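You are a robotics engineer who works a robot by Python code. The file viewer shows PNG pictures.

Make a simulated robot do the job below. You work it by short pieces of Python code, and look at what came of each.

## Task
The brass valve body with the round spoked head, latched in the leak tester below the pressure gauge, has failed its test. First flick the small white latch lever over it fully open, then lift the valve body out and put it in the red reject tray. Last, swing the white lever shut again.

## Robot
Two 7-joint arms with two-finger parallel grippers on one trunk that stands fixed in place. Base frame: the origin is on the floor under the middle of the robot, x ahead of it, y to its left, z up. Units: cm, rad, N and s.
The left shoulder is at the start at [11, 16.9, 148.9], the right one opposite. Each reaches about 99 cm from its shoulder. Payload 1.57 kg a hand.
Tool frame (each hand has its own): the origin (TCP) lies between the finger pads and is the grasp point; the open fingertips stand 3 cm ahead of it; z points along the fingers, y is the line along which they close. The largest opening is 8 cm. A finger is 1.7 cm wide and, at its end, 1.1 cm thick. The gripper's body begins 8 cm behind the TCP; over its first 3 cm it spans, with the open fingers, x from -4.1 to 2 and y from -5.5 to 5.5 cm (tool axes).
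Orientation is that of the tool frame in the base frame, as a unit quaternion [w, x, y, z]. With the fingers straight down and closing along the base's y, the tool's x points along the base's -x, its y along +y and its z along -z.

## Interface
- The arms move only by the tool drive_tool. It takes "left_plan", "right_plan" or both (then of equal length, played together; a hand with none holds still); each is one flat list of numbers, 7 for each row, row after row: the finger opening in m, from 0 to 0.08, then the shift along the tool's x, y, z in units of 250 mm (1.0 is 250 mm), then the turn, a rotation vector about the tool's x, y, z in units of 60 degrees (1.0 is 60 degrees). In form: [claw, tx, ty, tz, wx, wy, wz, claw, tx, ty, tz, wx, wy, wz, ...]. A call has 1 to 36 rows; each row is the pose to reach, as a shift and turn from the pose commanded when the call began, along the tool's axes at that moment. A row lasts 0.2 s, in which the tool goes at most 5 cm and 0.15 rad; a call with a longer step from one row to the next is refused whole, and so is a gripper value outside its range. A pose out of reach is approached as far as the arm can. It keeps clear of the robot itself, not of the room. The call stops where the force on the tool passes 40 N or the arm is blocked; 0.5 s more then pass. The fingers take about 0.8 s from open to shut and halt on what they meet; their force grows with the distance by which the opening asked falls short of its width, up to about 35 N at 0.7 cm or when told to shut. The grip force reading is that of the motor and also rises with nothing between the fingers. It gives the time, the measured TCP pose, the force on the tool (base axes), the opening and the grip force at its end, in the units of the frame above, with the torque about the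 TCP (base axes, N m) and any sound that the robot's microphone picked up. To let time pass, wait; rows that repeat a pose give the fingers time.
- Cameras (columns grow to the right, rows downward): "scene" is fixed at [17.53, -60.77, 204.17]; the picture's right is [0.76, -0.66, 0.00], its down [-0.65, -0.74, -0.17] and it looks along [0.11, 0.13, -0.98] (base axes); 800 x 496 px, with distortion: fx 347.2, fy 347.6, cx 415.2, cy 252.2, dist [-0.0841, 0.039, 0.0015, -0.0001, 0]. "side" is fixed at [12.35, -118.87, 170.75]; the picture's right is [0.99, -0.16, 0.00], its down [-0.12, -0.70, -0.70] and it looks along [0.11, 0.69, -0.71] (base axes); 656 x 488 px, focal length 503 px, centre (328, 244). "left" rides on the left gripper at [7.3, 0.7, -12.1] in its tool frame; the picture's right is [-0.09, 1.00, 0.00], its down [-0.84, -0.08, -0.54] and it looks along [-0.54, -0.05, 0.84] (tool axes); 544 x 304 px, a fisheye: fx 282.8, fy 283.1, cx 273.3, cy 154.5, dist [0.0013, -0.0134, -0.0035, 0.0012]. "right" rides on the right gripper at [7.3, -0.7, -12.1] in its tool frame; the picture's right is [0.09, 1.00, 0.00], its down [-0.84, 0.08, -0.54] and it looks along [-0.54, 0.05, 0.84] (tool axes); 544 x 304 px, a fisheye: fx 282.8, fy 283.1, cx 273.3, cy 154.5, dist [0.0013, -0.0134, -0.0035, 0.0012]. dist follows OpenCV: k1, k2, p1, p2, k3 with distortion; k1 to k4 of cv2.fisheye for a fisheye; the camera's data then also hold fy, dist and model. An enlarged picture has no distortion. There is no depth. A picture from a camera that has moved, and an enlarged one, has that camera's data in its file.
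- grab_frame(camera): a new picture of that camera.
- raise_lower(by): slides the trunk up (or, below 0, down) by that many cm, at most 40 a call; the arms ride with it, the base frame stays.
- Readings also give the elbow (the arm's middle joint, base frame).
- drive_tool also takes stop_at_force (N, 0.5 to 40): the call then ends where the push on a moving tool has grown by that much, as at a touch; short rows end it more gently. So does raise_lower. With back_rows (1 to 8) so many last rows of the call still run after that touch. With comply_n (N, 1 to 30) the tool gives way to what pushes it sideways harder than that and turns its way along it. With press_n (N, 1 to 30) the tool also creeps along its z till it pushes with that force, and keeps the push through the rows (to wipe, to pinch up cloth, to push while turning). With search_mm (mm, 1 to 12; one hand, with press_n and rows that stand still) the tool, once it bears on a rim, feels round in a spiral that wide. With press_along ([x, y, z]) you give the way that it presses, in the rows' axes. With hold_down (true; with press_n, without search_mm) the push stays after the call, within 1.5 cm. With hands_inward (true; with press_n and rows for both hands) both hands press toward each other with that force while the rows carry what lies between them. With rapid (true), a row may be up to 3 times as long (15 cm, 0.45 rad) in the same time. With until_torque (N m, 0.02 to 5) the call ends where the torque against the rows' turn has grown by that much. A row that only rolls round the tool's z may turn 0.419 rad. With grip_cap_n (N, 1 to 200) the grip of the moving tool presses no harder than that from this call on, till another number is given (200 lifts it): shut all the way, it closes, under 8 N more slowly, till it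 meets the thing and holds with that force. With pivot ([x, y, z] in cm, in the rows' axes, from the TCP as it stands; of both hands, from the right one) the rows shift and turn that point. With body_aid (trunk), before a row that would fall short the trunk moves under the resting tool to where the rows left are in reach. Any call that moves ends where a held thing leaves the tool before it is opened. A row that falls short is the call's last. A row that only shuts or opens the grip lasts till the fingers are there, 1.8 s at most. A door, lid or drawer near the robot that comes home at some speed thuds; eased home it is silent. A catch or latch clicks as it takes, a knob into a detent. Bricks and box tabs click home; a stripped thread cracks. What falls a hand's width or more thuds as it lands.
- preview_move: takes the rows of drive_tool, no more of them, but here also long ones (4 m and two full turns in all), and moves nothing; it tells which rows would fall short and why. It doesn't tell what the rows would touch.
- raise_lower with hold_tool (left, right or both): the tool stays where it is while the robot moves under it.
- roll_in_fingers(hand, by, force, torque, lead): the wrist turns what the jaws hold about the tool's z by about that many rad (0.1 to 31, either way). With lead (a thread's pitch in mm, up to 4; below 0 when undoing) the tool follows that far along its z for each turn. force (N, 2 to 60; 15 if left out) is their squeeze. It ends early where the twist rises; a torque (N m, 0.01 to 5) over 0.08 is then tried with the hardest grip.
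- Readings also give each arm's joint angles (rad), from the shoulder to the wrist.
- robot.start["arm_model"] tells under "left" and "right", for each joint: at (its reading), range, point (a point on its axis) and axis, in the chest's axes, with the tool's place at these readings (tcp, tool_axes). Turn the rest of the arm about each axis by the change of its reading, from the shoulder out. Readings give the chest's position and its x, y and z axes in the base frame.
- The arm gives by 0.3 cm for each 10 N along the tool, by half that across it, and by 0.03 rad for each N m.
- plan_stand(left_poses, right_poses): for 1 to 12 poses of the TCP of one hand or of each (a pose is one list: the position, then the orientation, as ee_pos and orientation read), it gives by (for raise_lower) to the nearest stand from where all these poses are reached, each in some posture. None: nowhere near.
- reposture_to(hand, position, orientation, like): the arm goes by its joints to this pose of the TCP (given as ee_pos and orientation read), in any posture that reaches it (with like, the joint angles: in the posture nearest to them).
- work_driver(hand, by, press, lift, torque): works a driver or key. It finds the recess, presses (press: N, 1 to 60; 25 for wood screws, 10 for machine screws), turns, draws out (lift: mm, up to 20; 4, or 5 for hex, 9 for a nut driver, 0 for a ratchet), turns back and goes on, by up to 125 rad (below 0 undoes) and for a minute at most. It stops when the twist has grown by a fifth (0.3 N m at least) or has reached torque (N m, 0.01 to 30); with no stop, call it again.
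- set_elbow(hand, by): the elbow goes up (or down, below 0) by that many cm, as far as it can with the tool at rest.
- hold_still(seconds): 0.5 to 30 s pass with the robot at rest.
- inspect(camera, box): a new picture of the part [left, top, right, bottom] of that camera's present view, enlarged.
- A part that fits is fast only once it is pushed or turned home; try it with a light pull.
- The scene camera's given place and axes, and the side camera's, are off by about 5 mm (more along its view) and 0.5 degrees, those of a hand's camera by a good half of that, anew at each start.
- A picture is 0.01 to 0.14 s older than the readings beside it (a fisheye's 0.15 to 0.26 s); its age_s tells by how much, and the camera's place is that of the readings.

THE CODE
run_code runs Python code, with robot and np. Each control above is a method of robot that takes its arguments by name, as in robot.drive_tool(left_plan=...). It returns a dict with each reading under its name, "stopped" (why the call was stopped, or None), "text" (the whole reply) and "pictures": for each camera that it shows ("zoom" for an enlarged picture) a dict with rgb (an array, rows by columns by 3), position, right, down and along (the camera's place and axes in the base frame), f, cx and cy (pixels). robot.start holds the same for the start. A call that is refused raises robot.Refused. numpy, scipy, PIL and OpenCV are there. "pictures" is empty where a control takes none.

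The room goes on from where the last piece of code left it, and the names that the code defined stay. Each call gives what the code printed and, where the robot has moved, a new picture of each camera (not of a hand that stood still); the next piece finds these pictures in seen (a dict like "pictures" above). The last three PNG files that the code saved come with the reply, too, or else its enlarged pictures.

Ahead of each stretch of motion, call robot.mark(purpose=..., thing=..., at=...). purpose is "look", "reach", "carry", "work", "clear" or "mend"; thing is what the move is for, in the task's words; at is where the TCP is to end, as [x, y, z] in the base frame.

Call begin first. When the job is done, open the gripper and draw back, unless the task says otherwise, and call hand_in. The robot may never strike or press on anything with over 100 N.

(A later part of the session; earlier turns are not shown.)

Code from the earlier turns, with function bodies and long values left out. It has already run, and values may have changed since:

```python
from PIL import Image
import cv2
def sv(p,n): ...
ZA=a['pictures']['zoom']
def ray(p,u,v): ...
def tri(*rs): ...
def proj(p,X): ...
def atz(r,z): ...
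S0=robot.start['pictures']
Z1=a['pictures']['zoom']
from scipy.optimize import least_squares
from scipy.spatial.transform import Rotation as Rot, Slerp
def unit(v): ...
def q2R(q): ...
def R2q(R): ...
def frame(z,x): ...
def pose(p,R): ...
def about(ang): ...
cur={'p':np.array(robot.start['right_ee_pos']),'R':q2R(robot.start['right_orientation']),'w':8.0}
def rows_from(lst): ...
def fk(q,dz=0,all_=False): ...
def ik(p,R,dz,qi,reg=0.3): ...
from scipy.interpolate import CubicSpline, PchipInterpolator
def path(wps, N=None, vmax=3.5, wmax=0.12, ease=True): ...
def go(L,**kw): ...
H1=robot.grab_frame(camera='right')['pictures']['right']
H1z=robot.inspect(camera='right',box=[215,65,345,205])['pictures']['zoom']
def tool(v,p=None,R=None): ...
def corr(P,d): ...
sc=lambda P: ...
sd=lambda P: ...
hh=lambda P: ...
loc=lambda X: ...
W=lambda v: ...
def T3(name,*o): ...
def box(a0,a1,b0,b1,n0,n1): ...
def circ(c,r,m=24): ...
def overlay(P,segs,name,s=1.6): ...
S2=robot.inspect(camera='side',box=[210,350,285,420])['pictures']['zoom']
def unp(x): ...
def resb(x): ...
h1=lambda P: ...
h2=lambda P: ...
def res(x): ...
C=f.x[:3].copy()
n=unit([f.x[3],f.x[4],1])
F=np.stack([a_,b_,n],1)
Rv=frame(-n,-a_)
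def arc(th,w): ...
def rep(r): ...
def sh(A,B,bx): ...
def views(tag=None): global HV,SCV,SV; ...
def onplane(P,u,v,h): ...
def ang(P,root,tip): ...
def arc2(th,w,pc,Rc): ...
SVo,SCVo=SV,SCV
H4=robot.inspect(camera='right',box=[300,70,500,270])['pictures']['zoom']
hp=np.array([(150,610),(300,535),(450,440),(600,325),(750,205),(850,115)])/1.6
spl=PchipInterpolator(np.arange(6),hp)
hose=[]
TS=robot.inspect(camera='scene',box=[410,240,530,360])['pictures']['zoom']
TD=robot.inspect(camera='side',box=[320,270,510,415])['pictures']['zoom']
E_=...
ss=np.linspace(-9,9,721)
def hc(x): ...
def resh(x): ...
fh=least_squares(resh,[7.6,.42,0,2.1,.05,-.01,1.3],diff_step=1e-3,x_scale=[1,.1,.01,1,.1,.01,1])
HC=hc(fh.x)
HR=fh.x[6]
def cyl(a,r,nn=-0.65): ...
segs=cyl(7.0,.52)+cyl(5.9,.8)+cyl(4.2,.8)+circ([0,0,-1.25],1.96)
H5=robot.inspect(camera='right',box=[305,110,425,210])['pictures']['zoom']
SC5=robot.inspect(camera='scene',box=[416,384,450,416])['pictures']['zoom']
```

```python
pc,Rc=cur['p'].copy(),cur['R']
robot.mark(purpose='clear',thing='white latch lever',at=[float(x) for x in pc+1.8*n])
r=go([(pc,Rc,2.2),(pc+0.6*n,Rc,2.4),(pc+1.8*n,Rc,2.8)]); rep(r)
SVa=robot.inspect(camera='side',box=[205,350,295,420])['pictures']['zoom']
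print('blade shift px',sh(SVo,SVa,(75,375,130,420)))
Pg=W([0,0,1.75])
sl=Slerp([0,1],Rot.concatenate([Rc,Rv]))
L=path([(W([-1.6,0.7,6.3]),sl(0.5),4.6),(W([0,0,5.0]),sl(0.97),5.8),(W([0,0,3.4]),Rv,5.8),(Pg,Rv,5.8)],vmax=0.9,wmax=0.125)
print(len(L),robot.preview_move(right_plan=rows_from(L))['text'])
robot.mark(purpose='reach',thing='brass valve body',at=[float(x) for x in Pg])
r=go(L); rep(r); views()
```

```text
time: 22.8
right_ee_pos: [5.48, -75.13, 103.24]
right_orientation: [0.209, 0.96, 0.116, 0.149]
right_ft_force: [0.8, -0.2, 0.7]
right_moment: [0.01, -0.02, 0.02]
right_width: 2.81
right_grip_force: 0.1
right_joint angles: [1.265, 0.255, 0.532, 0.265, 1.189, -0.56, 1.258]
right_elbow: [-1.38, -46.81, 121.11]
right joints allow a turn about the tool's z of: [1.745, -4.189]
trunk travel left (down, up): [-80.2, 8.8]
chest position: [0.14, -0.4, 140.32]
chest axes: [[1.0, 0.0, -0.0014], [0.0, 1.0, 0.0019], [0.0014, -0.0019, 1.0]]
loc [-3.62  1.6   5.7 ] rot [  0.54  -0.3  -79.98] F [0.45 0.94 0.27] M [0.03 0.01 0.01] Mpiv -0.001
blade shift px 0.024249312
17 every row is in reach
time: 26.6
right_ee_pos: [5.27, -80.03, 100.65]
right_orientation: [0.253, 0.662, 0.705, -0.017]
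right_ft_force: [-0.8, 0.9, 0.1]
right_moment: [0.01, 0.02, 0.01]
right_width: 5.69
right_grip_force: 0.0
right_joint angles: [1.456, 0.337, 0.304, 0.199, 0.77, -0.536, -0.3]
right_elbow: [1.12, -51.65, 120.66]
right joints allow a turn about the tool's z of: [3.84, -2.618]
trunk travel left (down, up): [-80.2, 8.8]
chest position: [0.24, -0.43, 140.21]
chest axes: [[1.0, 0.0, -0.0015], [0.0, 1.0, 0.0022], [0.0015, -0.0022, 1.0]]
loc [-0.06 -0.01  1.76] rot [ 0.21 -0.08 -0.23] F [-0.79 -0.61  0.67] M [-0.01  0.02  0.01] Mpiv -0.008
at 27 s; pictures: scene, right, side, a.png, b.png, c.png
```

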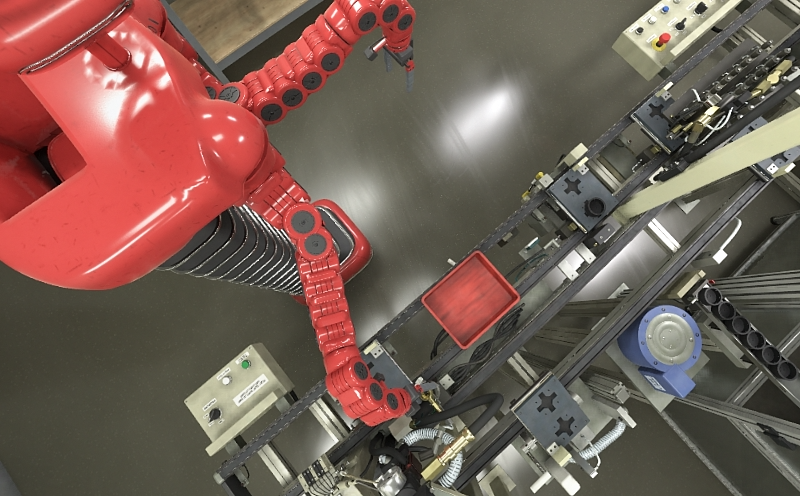

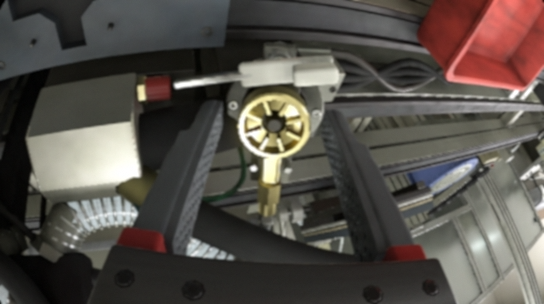

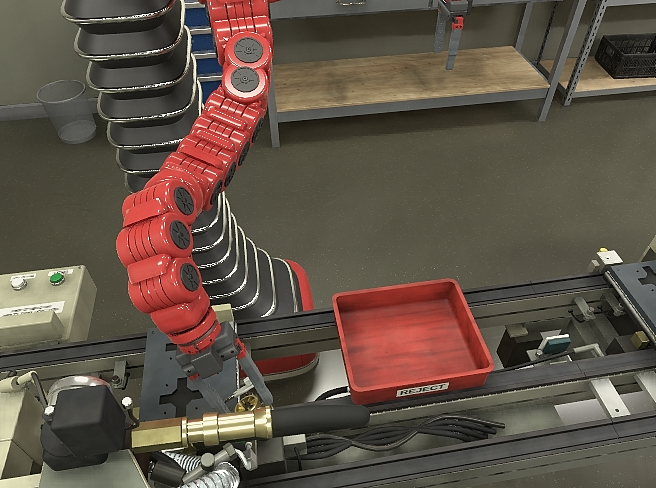

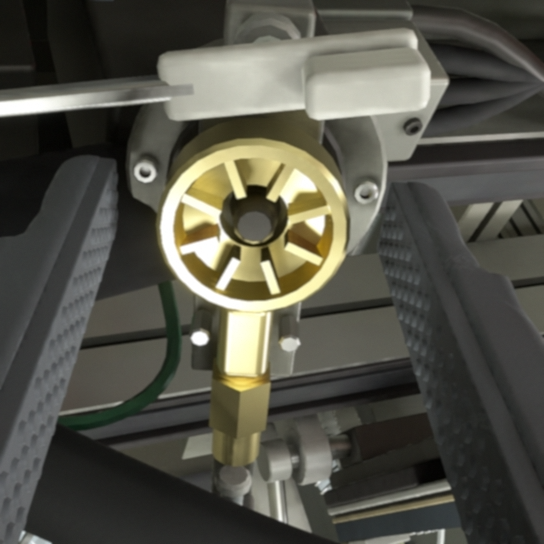

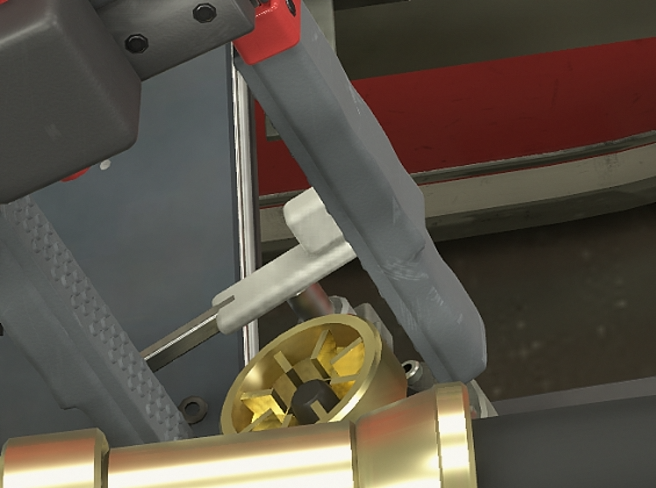

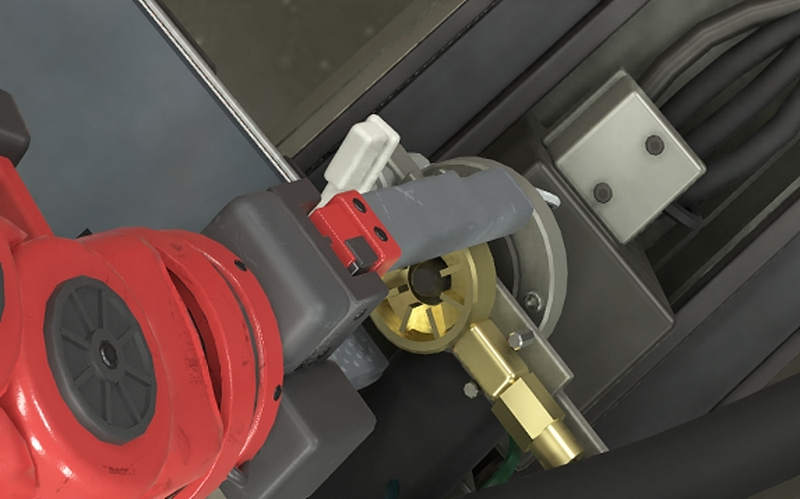

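```python
lift=[((0,0,0.5),0),((-0.05,0,1.0),0),((-0.3,0.2,1.4),3),((-0.45,0.7,1.8),8),((-0.45,1.2,2.4),13),((-0.5,1.6,3.3),17),((-0.9,2.0,4.4),19),((-1.6,2.6,5.6),20)]
def clear(o,yaw):
    c,s=np.cos(np.radians(yaw)),np.sin(np.radians(yaw)); M=np.array([[c,-s,0],[s,c,0],[0,0,1]])
    tip=np.array([[6.8,.6*np.cos(t),-.65+.6*np.sin(t)] for t in np.linspace(0,6.28,20)])@M.T+o
    dh=np.linalg.norm(tip[:,None]-HC[None],axis=2).min()-HR
    u=np.array([np.sin(np.radians(78)),np.cos(np.radians(78))])
    return round(dh,2),round((np.array(o[:2])-[-3.5,0])@u-0.55-1.96,2)
cl=[clear(o,y) for o,y in lift]; print(cl)
assert min(c[0] for c in cl)>0.05
Pg2=W([0,0.05,1.75])
r=go([(Pg2,Rv,4.6),(Pg2,Rv,0)],grip_cap_n=30); rep(r)
assert 3.4<r['right_width']<4.2
L=[(Pg2+F@np.array(o),about(y)*Rv,0) for o,y in lift]
robot.mark(purpose='carry',thing='brass valve body',at=[float(x) for x in L[-1][0]])
r=go(L,stop_at_force=9); rep(r); views()
```

```text
[(np.float64(0.61), np.float64(0.91)), (np.float64(0.2), np.float64(0.86)), (np.float64(0.26), np.float64(0.66)), (np.float64(0.62), np.float64(0.62)), (np.float64(0.95), np.float64(0.72)), (np.float64(1.41), np.float64(0.76)), (np.float64(2.33), np.float64(0.45)), (np.float64(3.71), np.float64(-0.11))]
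time: 28.0
right_ee_pos: [5.29, -79.99, 100.66]
right_orientation: [0.253, 0.662, 0.705, -0.016]
right_ft_force: [0.1, 1.1, 1.0]
right_moment: [0.02, 0.03, -0.03]
right_width: 3.97
right_grip_force: 27.7
right_joint angles: [1.454, 0.339, 0.305, 0.199, 0.768, -0.536, -0.3]
right_elbow: [0.86, -51.74, 120.88]
right joints allow a turn about the tool's z of: [3.84, -2.618]
trunk travel left (down, up): [-80.2, 8.8]
chest position: [0.22, -0.39, 140.21]
chest axes: [[1.0, 0.0, -0.0014], [0.0, 1.0, 0.0019], [0.0014, -0.0019, 1.0]]
loc [-0.1   0.02  1.77] rot [ 0.29 -0.   -0.26] F [-0.64  0.54  1.23] M [-0.04  0.01 -0.02] Mpiv -0.003
time: 31.2
right_ee_pos: [5.99, -76.18, 105.76]
right_orientation: [0.244, 0.531, 0.809, -0.064]
right_ft_force: [0.3, -0.1, -1.5]
right_moment: [0.05, 0.02, -0.02]
right_width: 3.97
right_grip_force: 28.0
right_joint angles: [1.555, 0.288, 0.316, 0.326, 0.913, -0.618, -0.396]
right_elbow: [-1.69, -49.15, 120.63]
right joints allow a turn about the tool's z of: [3.491, -2.443]
trunk travel left (down, up): [-80.2, 8.8]
chest position: [0.23, -0.42, 140.21]
chest axes: [[1.0, 0.0, -0.0014], [0.0, 1.0, 0.0022], [0.0014, -0.0022, 1.0]]
loc [-1.69  2.72  7.36] rot [-0.29 -0.19 19.73] F [-0.48 -0.19 -1.44] M [-0.03  0.04 -0.03] Mpiv -0.017
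at 31 s; pictures: scene, right, side, a.png, b.png, c.png
```

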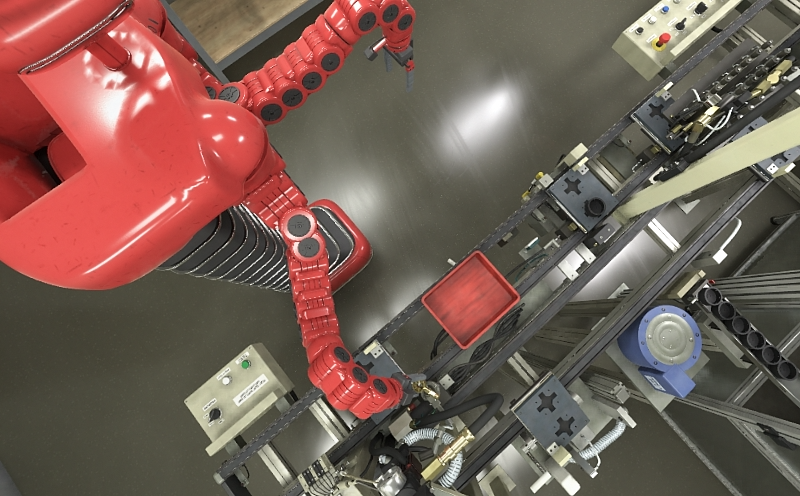

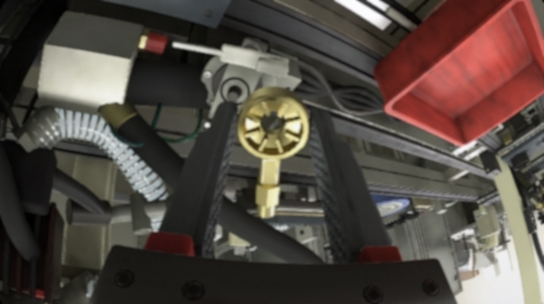

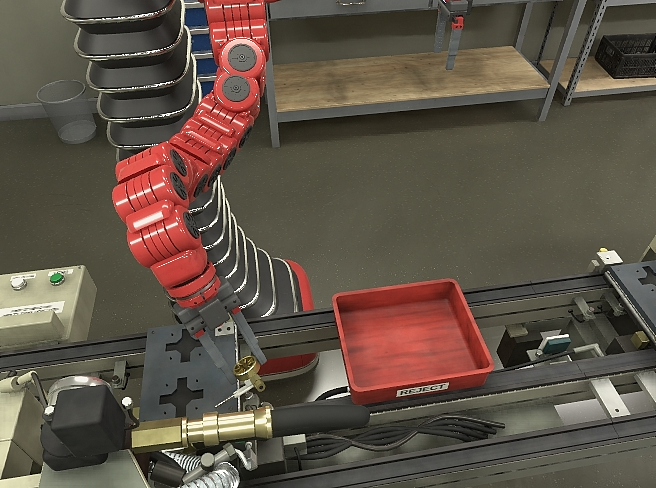

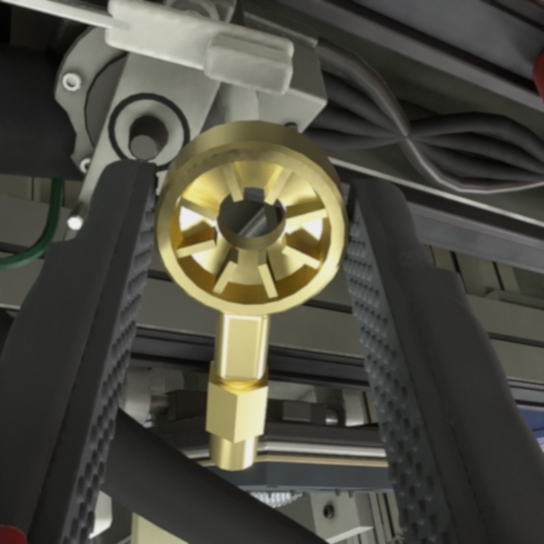

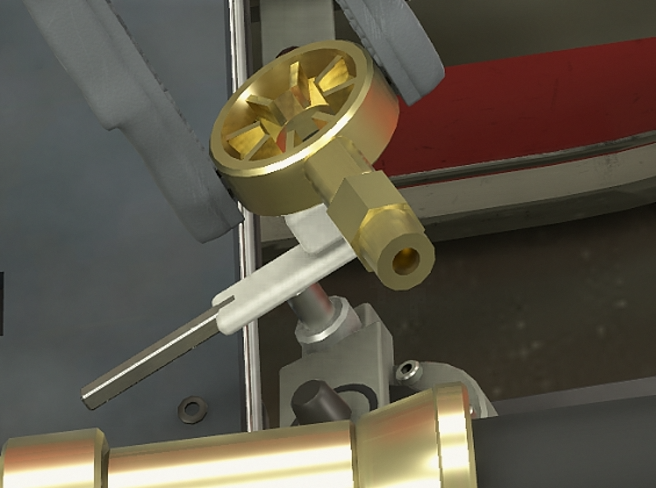

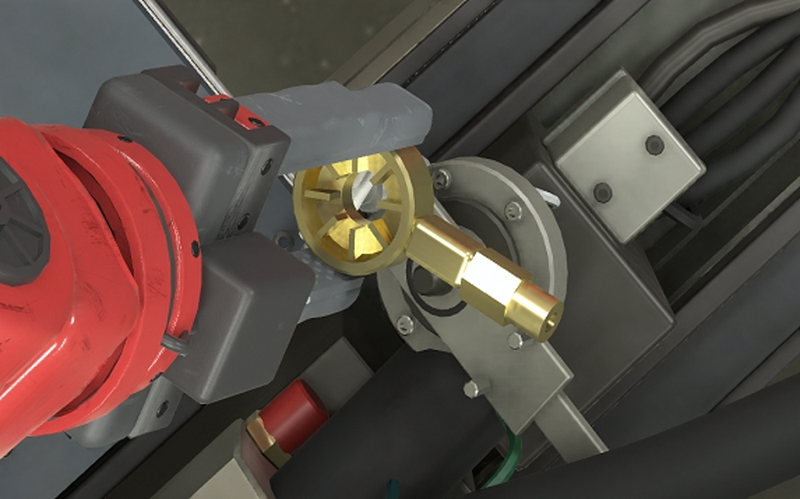

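```python
Rc=cur['R']; Rt=frame([0,0,-1],[-0.4,1,0]); sl=Slerp([0,1],Rot.concatenate([Rc,Rt]))
Pt=np.array([33.5,-67.5,95.6])
L=path([([15,-73,106],sl(0.35),0),([28,-69,104],sl(0.85),0),([33.2,-67.6,99.8],Rt,0),(Pt,Rt,0)],vmax=2.8)
pv=robot.preview_move(right_plan=rows_from(L+[(Pt-[0,0,2.8],Rt,0)]))['text']; print(len(L),pv)
print(np.array([l[0] for l in L]))
if pv.startswith('every'):
    robot.mark(purpose='carry',thing='brass valve body',at=[33.5,-67.5,94.0])
    r=go(L)
    TD2=robot.inspect(camera='side',box=[320,270,510,415])['pictures']['zoom']; sv(TD2,'b.png')
```

```text
15 every row is in reach
[[  6.78 -75.95 105.83]
 [  8.62 -75.26 105.92]
 [ 11.07 -74.36 105.98]
 [ 13.53 -73.5  106.  ]
 [ 16.   -72.67 105.99]
 [ 18.53 -71.85 105.83]
 [ 21.09 -71.05 105.53]
 [ 23.62 -70.28 105.09]
 [ 26.03 -69.56 104.54]
 [ 28.3  -68.92 103.9 ]
 [ 30.78 -68.25 102.64]
 [ 32.79 -67.72 100.78]
 [ 33.35 -67.55  98.64]
 [ 33.48 -67.51  96.63]
 [ 33.5  -67.5   95.6 ]]
time: 35.3
right_ee_pos: [33.48, -67.83, 95.66]
right_orientation: [0.0, 0.564, 0.826, 0.0]
right_ft_force: [-0.7, -0.7, -1.9]
right_moment: [0.0, -0.02, 0.04]
right_width: 3.97
right_grip_force: 27.1
right_joint angles: [0.436, 0.391, 0.48, 0.079, 0.328, -0.548, -0.136]
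right_elbow: [28.52, -48.69, 124.11]
right joints allow a turn about the tool's z of: [3.142, -2.967]
trunk travel left (down, up): [-80.2, 8.8]
chest position: [0.35, -0.25, 140.41]
chest axes: [[1.0, 0.0, -0.0025], [0.0, 1.0, 0.0022], [0.0025, -0.0022, 1.0]]
at 35 s; pictures: scene, right, side, b.png
```

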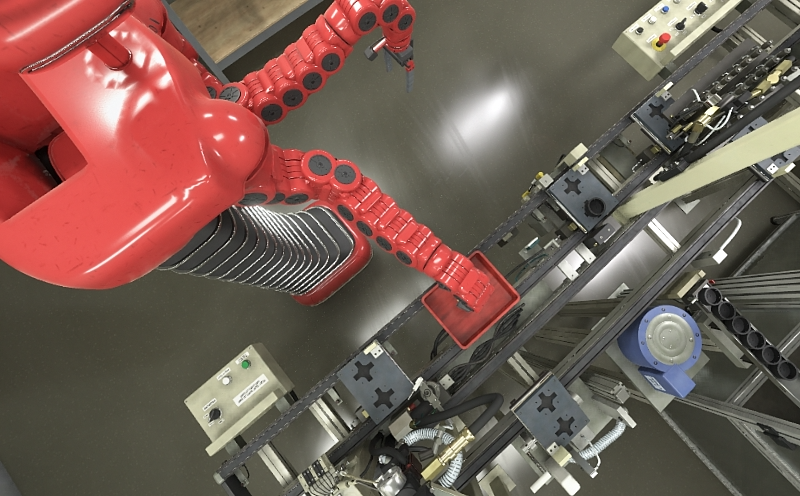

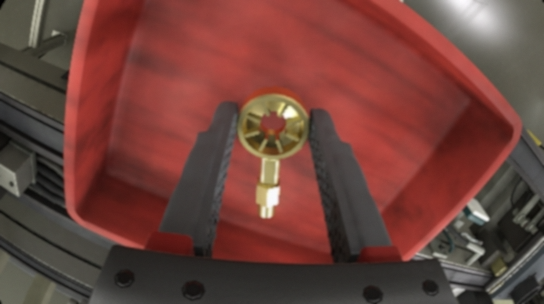

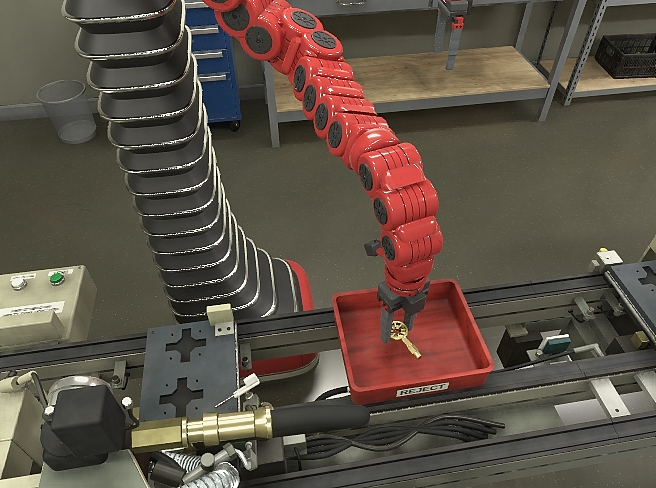

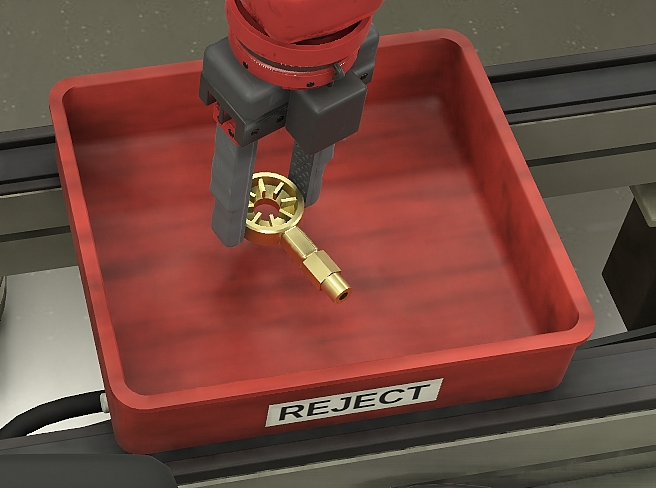

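```python
r=go([(Pt-[0,0,d],Rt,0) for d in np.arange(0.25,3.1,0.25)],stop_at_force=3.5)
TD2=robot.inspect(camera='side',box=[360,300,450,380])['pictures']['zoom']; sv(TD2,'b.png')
```

```text
time: 38.0
right_ee_pos: [33.35, -67.53, 93.39]
right_orientation: [0.0, 0.564, 0.826, 0.0]
right_ft_force: [0.0, 0.1, -1.0]
right_moment: [-0.01, 0.01, -0.01]
right_width: 3.96
right_grip_force: 27.3
right_joint angles: [0.466, 0.387, 0.454, 0.065, 0.319, -0.524, -0.136]
right_elbow: [28.67, -48.86, 123.03]
right joints allow a turn about the tool's z of: [3.142, -2.967]
trunk travel left (down, up): [-80.2, 8.8]
chest position: [0.36, -0.27, 140.41]
chest axes: [[1.0, 0.0, -0.0025], [0.0, 1.0, 0.0023], [0.0025, -0.0023, 1.0]]
stopped in row 11 (right hand): the force on the tool changed by as much as was asked; the commanded pose now lies on the row's line, as far along as the tool got
at 38 s; pictures: scene, right, side, b.png
```

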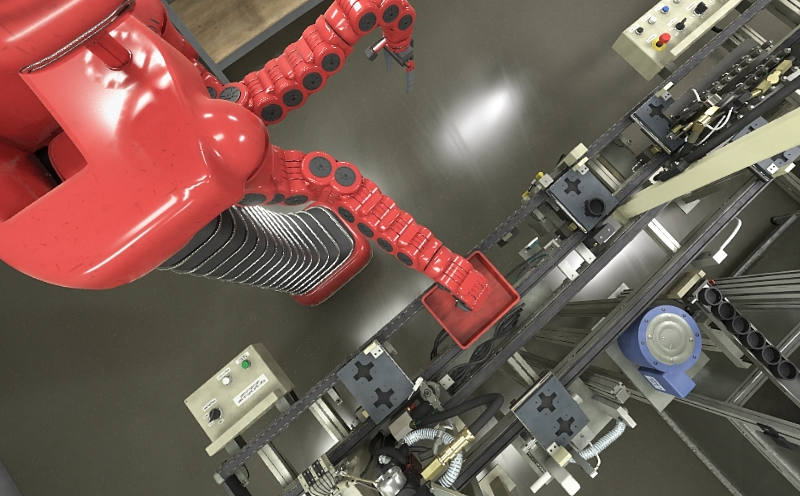

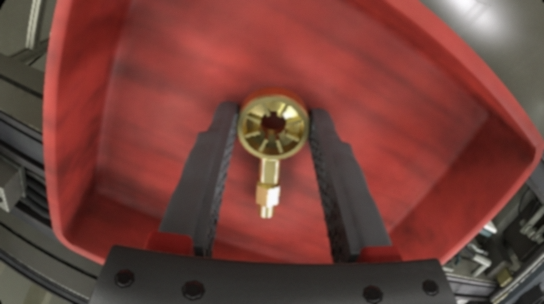

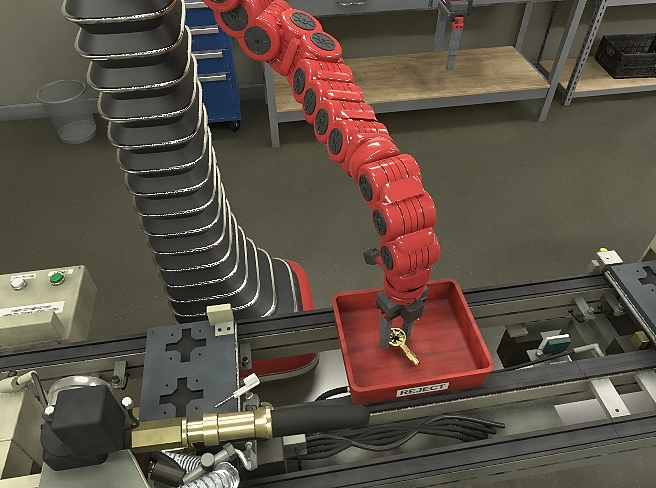

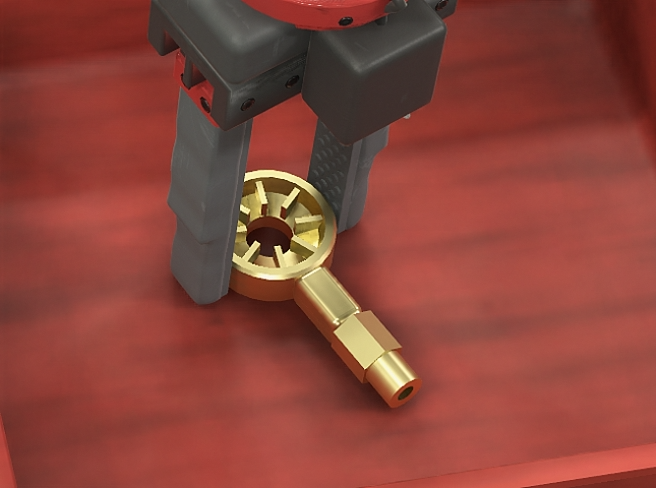

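```python
PIV=W([-3.35,-0.05,3.9]); Ptab=W([-4.95,-0.05,3.9]); TH=np.radians(-78)
Po,Ro,_=arc(TH,0); print(loc(Po))
pc,Rc=cur['p'].copy(),cur['R']; sl=Slerp([0,1],Rot.concatenate([Rc,Ro]))
L0=[(pc,Rc,5.6),(pc+[0,0,1],Rc,5.6),(pc+[0,0,3],Rc,5.6)]
keep=dict(cur); cur.update(p=L0[-1][0],w=5.6)
L1=path([([32.5,-68.2,100.5],sl(0.04),5.2),([26,-71,104],sl(0.27),4.5),([12,-74,106],sl(0.75),3),(Po+4*n,Ro,2.4),(Po+2*n,Ro,2.4),(Po,Ro,2.4)],vmax=2.4)
cur.update(keep)
pv=robot.preview_move(right_plan=rows_from(L0+L1+[arc(t,0) for t in np.linspace(TH,0.1,6)]))['text']; print(len(L1),pv)
print(np.array([l[0] for l in L1]))
if pv.startswith('every'):
    robot.mark(purpose='clear',thing='brass valve body',at=[float(x) for x in L0[-1][0]])
    r=go(L0)
    robot.mark(purpose='reach',thing='white latch lever',at=[float(x) for x in Po])
    r=go(L1); rep(r); views()
```

```text
[-3.68  1.52  3.9 ]
20 every row is in reach
[[ 33.31 -67.61  97.3 ]
 [ 33.   -67.86  99.09]
 [ 32.31 -68.32 100.83]
 [ 30.82 -69.09 102.11]
 [ 28.7  -70.02 103.14]
 [ 26.51 -70.84 103.87]
 [ 24.6  -71.42 104.33]
 [ 22.69 -71.96 104.75]
 [ 20.77 -72.48 105.13]
 [ 18.85 -72.95 105.45]
 [ 16.92 -73.35 105.71]
 [ 14.98 -73.68 105.89]
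 [ 13.05 -73.92 105.99]
 [ 11.03 -74.05 105.99]
 [  8.53 -74.1  105.88]
 [  6.18 -74.15 105.64]
 [  4.79 -74.24 105.27]
 [  5.14 -74.8  103.86]
 [  5.73 -75.44 102.31]
 [  6.   -75.72 101.61]]
time: 40.3
right_ee_pos: [33.42, -67.69, 96.35]
right_orientation: [-0.001, 0.564, 0.826, 0.0]
right_ft_force: [0.0, -0.3, 0.1]
right_moment: [0.0, -0.01, 0.02]
right_width: 5.57
right_grip_force: 0.1
right_joint angles: [0.421, 0.393, 0.49, 0.082, 0.328, -0.555, -0.136]
right_elbow: [28.61, -48.78, 124.51]
right joints allow a turn about the tool's z of: [3.142, -2.967]
trunk travel left (down, up): [-80.2, 8.8]
chest position: [0.34, -0.23, 140.41]
chest axes: [[1.0, 0.0, -0.0024], [0.0, 1.0, 0.002], [0.0024, -0.002, 1.0]]
time: 44.7
right_ee_pos: [6.13, -75.84, 101.7]
right_orientation: [0.207, 0.958, 0.135, 0.146]
right_ft_force: [0.2, -0.2, 0.4]
right_moment: [-0.03, -0.01, 0.0]
right_width: 2.58
right_grip_force: 0.1
right_joint angles: [1.251, 0.264, 0.504, 0.248, 1.121, -0.55, 1.182]
right_elbow: [-0.12, -47.5, 120.21]
right joints allow a turn about the tool's z of: [1.92, -4.189]
trunk travel left (down, up): [-80.2, 8.8]
chest position: [0.31, -0.38, 140.31]
chest axes: [[1.0, -0.0001, -0.0015], [0.0001, 1.0, 0.0021], [0.0015, -0.0021, 1.0]]
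loc [-3.54  1.65  3.89] rot [  0.21   0.22 -77.82] F [0.34 0.29 0.21] M [ 0.01 -0.03  0.01] Mpiv 0.0
at 45 s; pictures: scene, right, side, a.png, b.png, c.png
```

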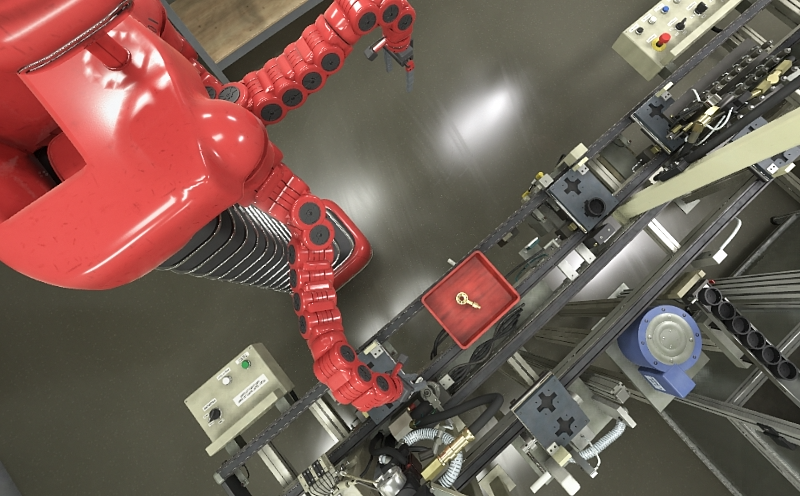

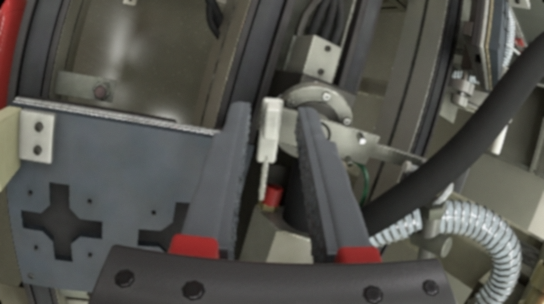

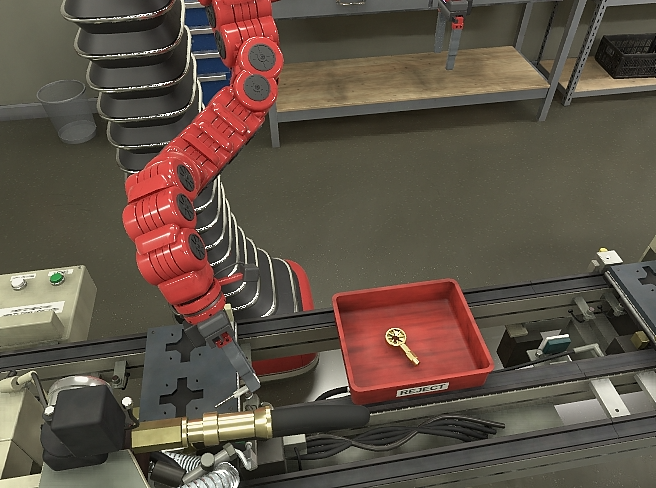

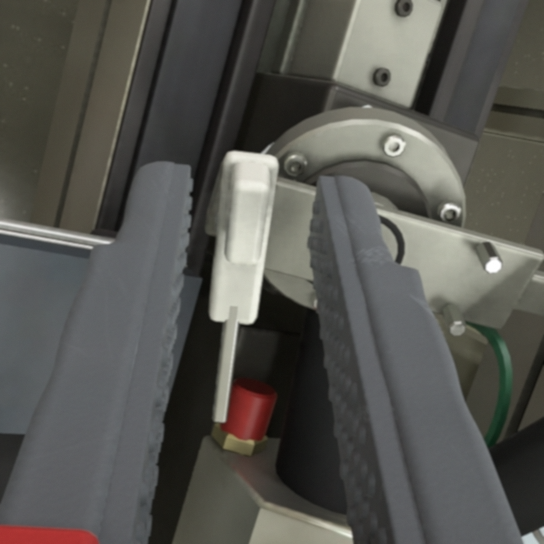

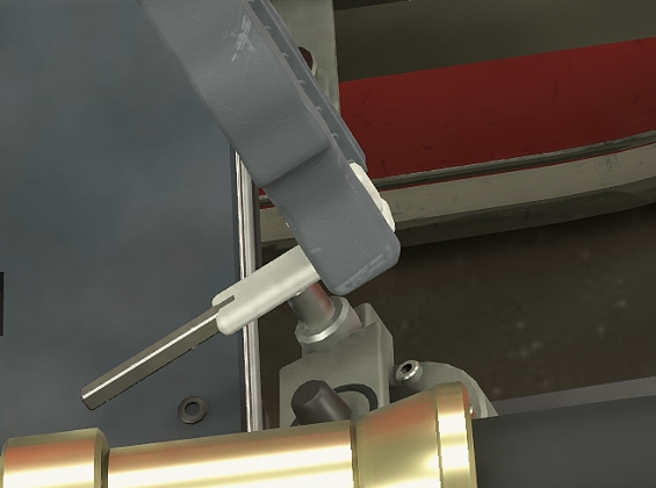

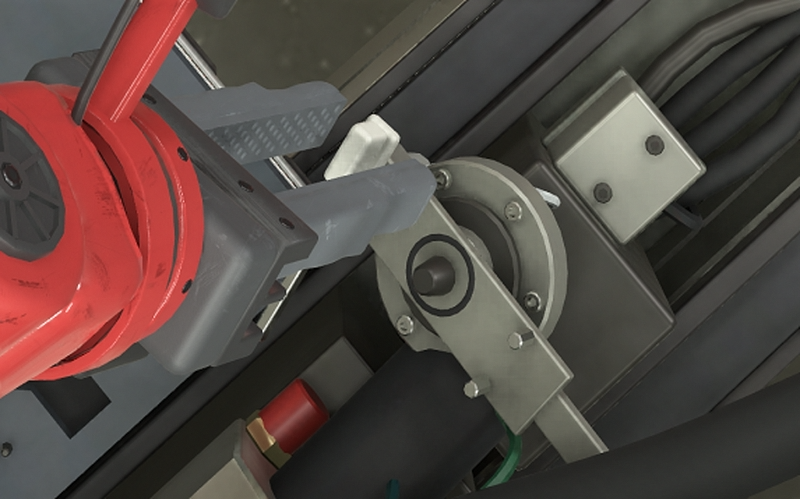

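```python
Pp=Po+F@np.array([-0.08,0,0.05])
r=go([(Pp,Ro,1.6),(Pp,Ro,0)],grip_cap_n=12); rep(r)
assert 0.6<r['right_width']<1.0
ths=list(TH+np.array([0.04,0.11]))+list(np.linspace(TH+0.2,-0.2,12))+[-0.13,-0.08,-0.045,-0.02,0.0,0.02,0.035]
robot.mark(purpose='work',thing='white latch lever',at=[float(x) for x in Ptab])
L=[(arc(t,0)[0]+0.05*n,arc(t,0)[1],0) for t in ths]
r=go(L,until_torque=0.2); rep(r); views()
S4=robot.inspect(camera='side',box=[210,350,285,420])['pictures']['zoom']
Image.fromarray(cv2.resize(np.hstack([S2['rgb'][200:440,240:380],S4['rgb'][200:440,240:380]]),None,fx=3,fy=3,interpolation=cv2.INTER_CUBIC)).save('b.png')
```

```text
time: 47.1
right_ee_pos: [6.05, -75.72, 101.71]
right_orientation: [0.208, 0.958, 0.133, 0.146]
right_ft_force: [-0.7, 2.2, -0.3]
right_moment: [-0.05, 0.03, -0.07]
right_width: 0.78
right_grip_force: 10.5
right_joint angles: [1.251, 0.262, 0.506, 0.248, 1.126, -0.548, 1.187]
right_elbow: [-0.49, -47.38, 120.15]
right joints allow a turn about the tool's z of: [1.92, -4.189]
trunk travel left (down, up): [-80.2, 8.8]
chest position: [0.3, -0.36, 140.31]
chest axes: [[1.0, 0.0, -0.0014], [0.0, 1.0, 0.002], [0.0014, -0.002, 1.0]]
loc [-3.65  1.59  3.97] rot [  0.29   0.07 -78.03] F [-2.15 -0.48  0.76] M [-0.05 -0.06 -0.03] Mpiv 0.003
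time: 53.3
right_ee_pos: [4.45, -74.74, 100.54]
right_orientation: [0.249, 0.652, 0.716, -0.016]
right_ft_force: [-1.7, 5.2, 0.2]
right_moment: [0.12, -0.12, -0.13]
right_width: 0.82
right_grip_force: 11.0
right_joint angles: [1.461, 0.257, 0.394, 0.291, 1.023, -0.571, -0.176]
right_elbow: [-2.01, -46.77, 118.27]
right joints allow a turn about the tool's z of: [3.316, -2.793]
trunk travel left (down, up): [-80.2, 8.8]
chest position: [0.27, -0.36, 140.31]
chest axes: [[1.0, 0.0, -0.0012], [0.0, 1.0, 0.0019], [0.0012, -0.0019, 1.0]]
loc [-5.   -0.15  3.83] rot [0.29 0.62 1.39] F [-4.73 -0.89  2.6 ] M [ 0.06  0.06 -0.2 ] Mpiv -0.186
at 53 s; pictures: scene, right, side, a.png, c.png, b.png
```

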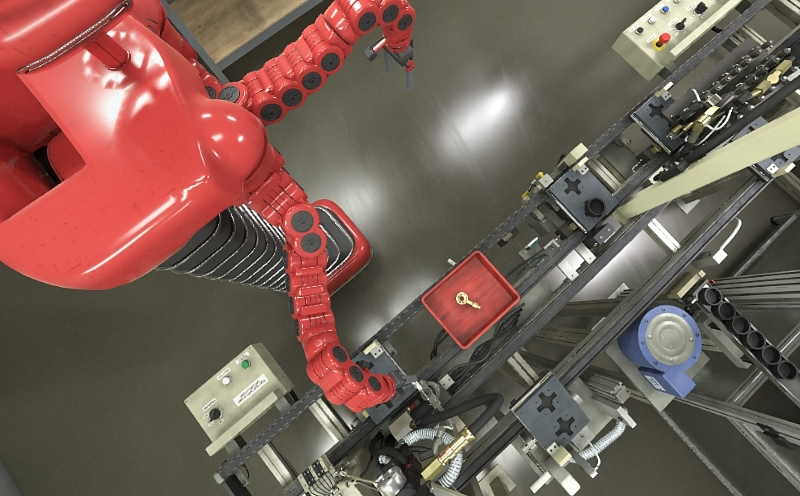

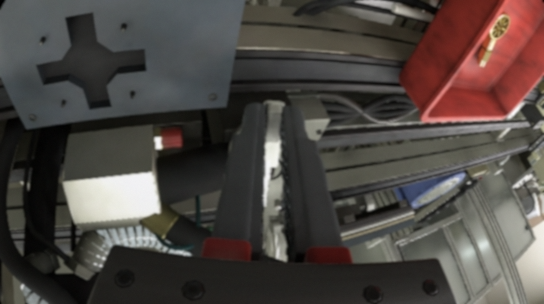

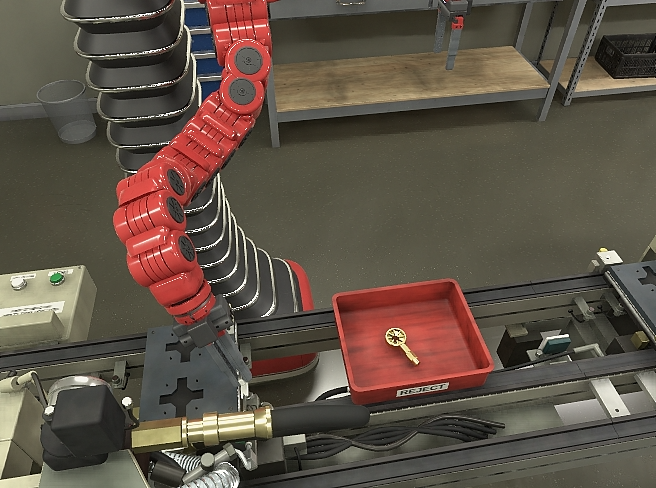

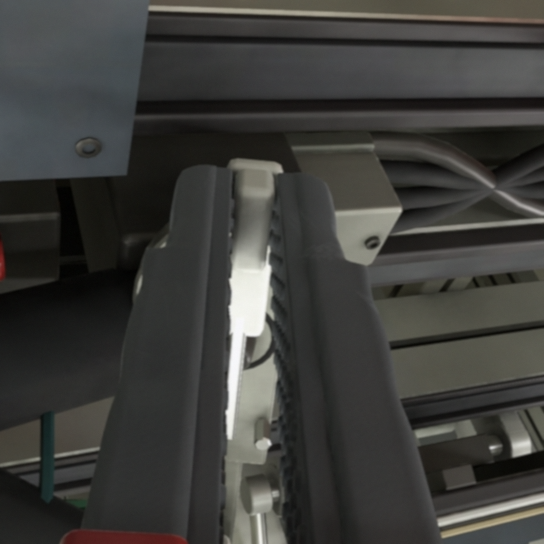

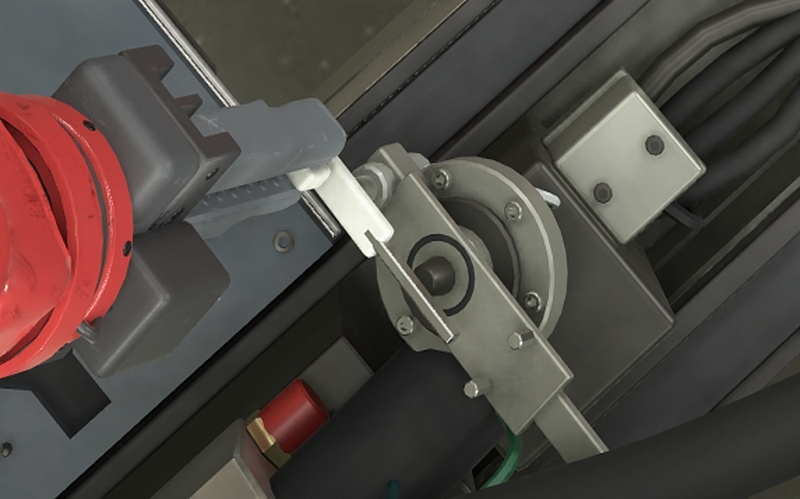

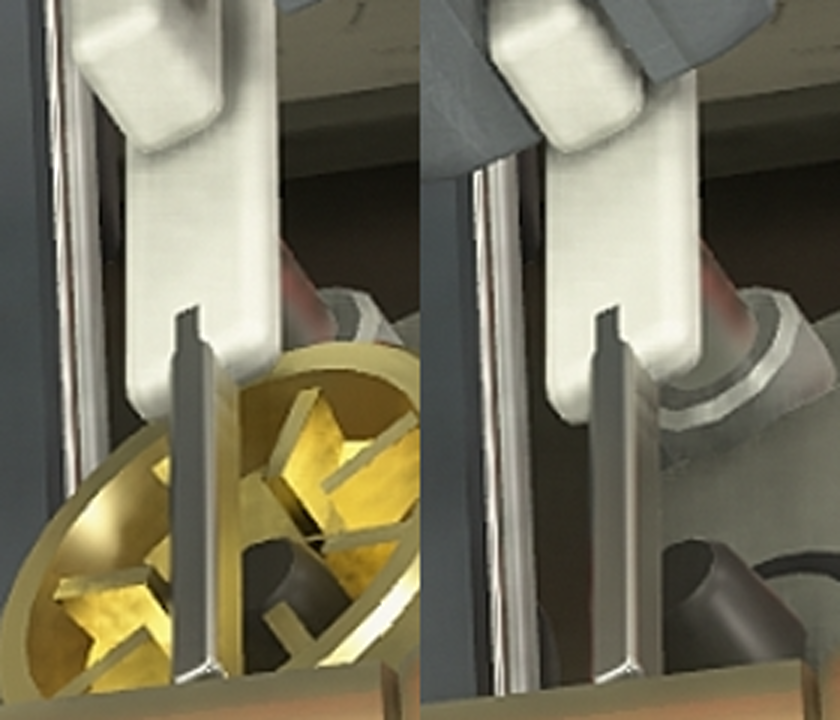

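```python
pc,Rc=cur['p'].copy(),cur['R']
Pend=pc+13*n+np.array([2.5,0,1.5])
keep=dict(cur); cur.update(w=2.6)
L=[(pc,Rc,2.6)]+path([(pc+4*n,Rc,4),(Pend,Rc,8)],vmax=2.0); cur.update(keep)
pv=robot.preview_move(right_plan=rows_from(L))['text']; print(pv)
if pv.startswith('every'):
    robot.mark(purpose='clear',thing='white latch lever',at=[float(x) for x in Pend])
    r=go(L)
    S4=robot.inspect(camera='side',box=[210,350,285,420])['pictures']['zoom']
    print('blade shift vs start, px',sh(S2,S4,(295,400,315,428)),sh(S2,S4,(292,298,312,320)))
    Image.fromarray(np.hstack([S2['rgb'][130:450,200:450],S4['rgb'][130:450,200:450]])).save('a.png')
    TD3=robot.inspect(camera='side',box=[320,270,510,415])['pictures']['zoom']; sv(TD3,'b.png')
    sv(robot.inspect(camera='scene',box=[330,340,510,496])['pictures']['zoom'],'c.png')
```

```text
every row is in reach
time: 56.8
right_ee_pos: [2.76, -70.2, 113.59]
right_orientation: [0.251, 0.647, 0.719, -0.023]
right_ft_force: [0.4, 0.3, 0.2]
right_moment: [0.0, 0.0, -0.04]
right_width: 8.01
right_grip_force: 0.0
right_joint angles: [1.581, 0.288, 0.501, 0.38, 1.363, -0.668, 0.073]
right_elbow: [-6.9, -44.27, 125.6]
right joints allow a turn about the tool's z of: [2.967, -2.967]
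trunk travel left (down, up): [-80.3, 8.7]
chest position: [0.29, -0.37, 140.31]
chest axes: [[1.0, 0.0001, -0.0014], [0.0, 1.0, 0.002], [0.0014, -0.002, 1.0]]
blade shift vs start, px -0.07945894 -0.00064260367
at 57 s; pictures: scene, right, side, a.png, b.png, c.png
```

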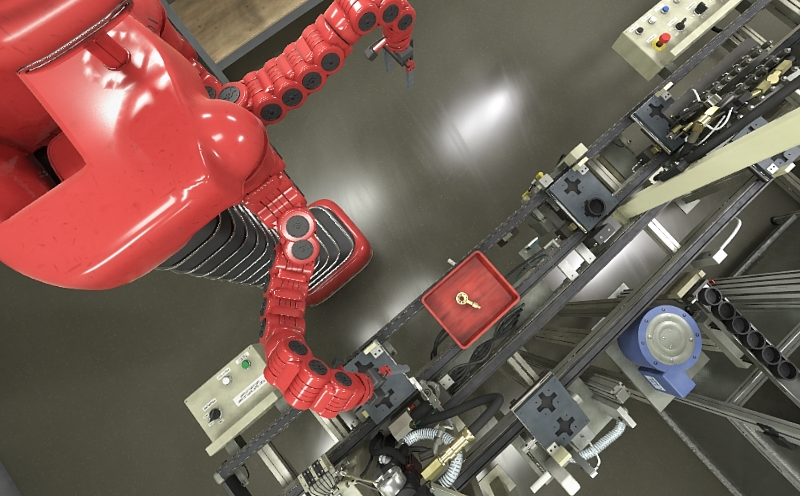

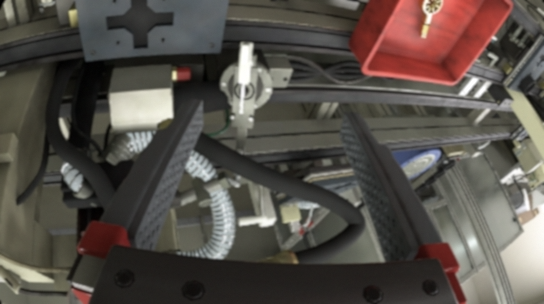

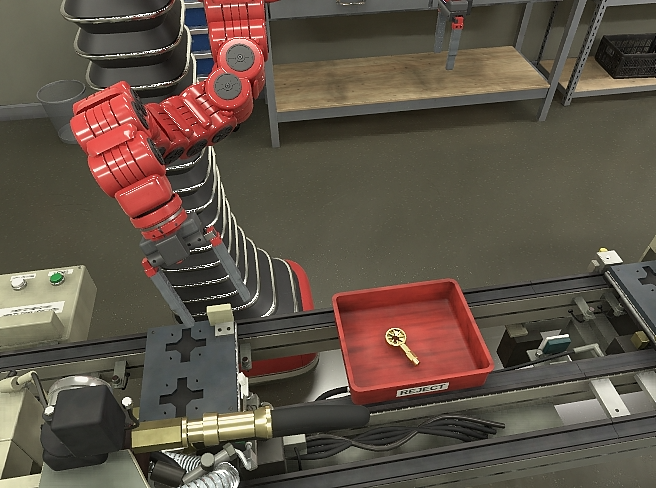

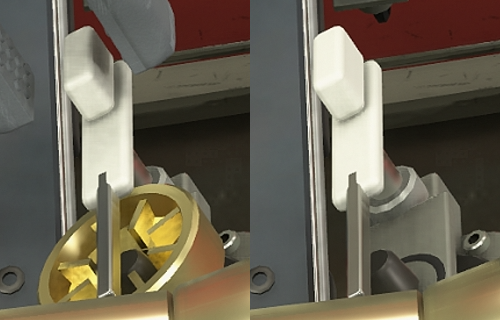

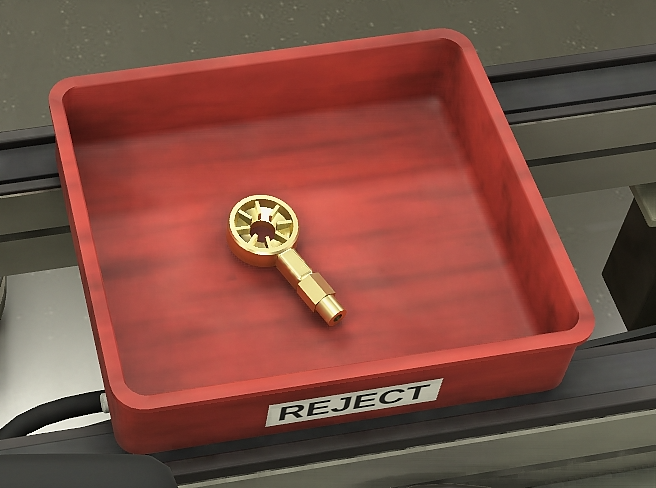

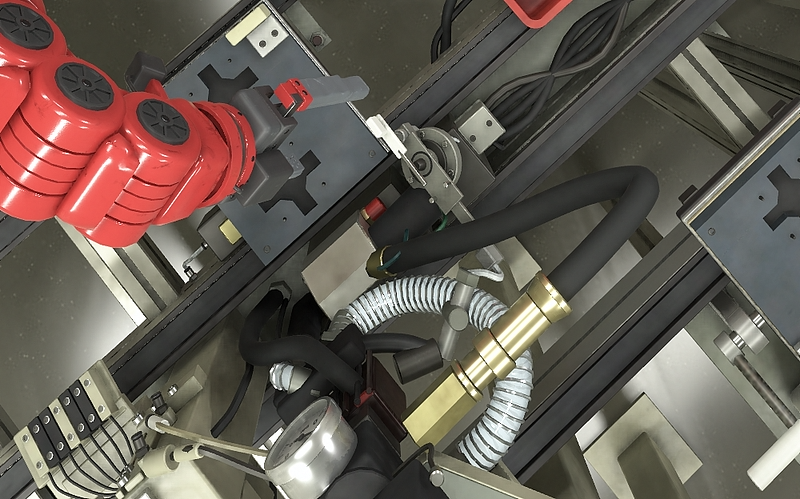

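Request:
hand_in()

```text
Handed in.
```

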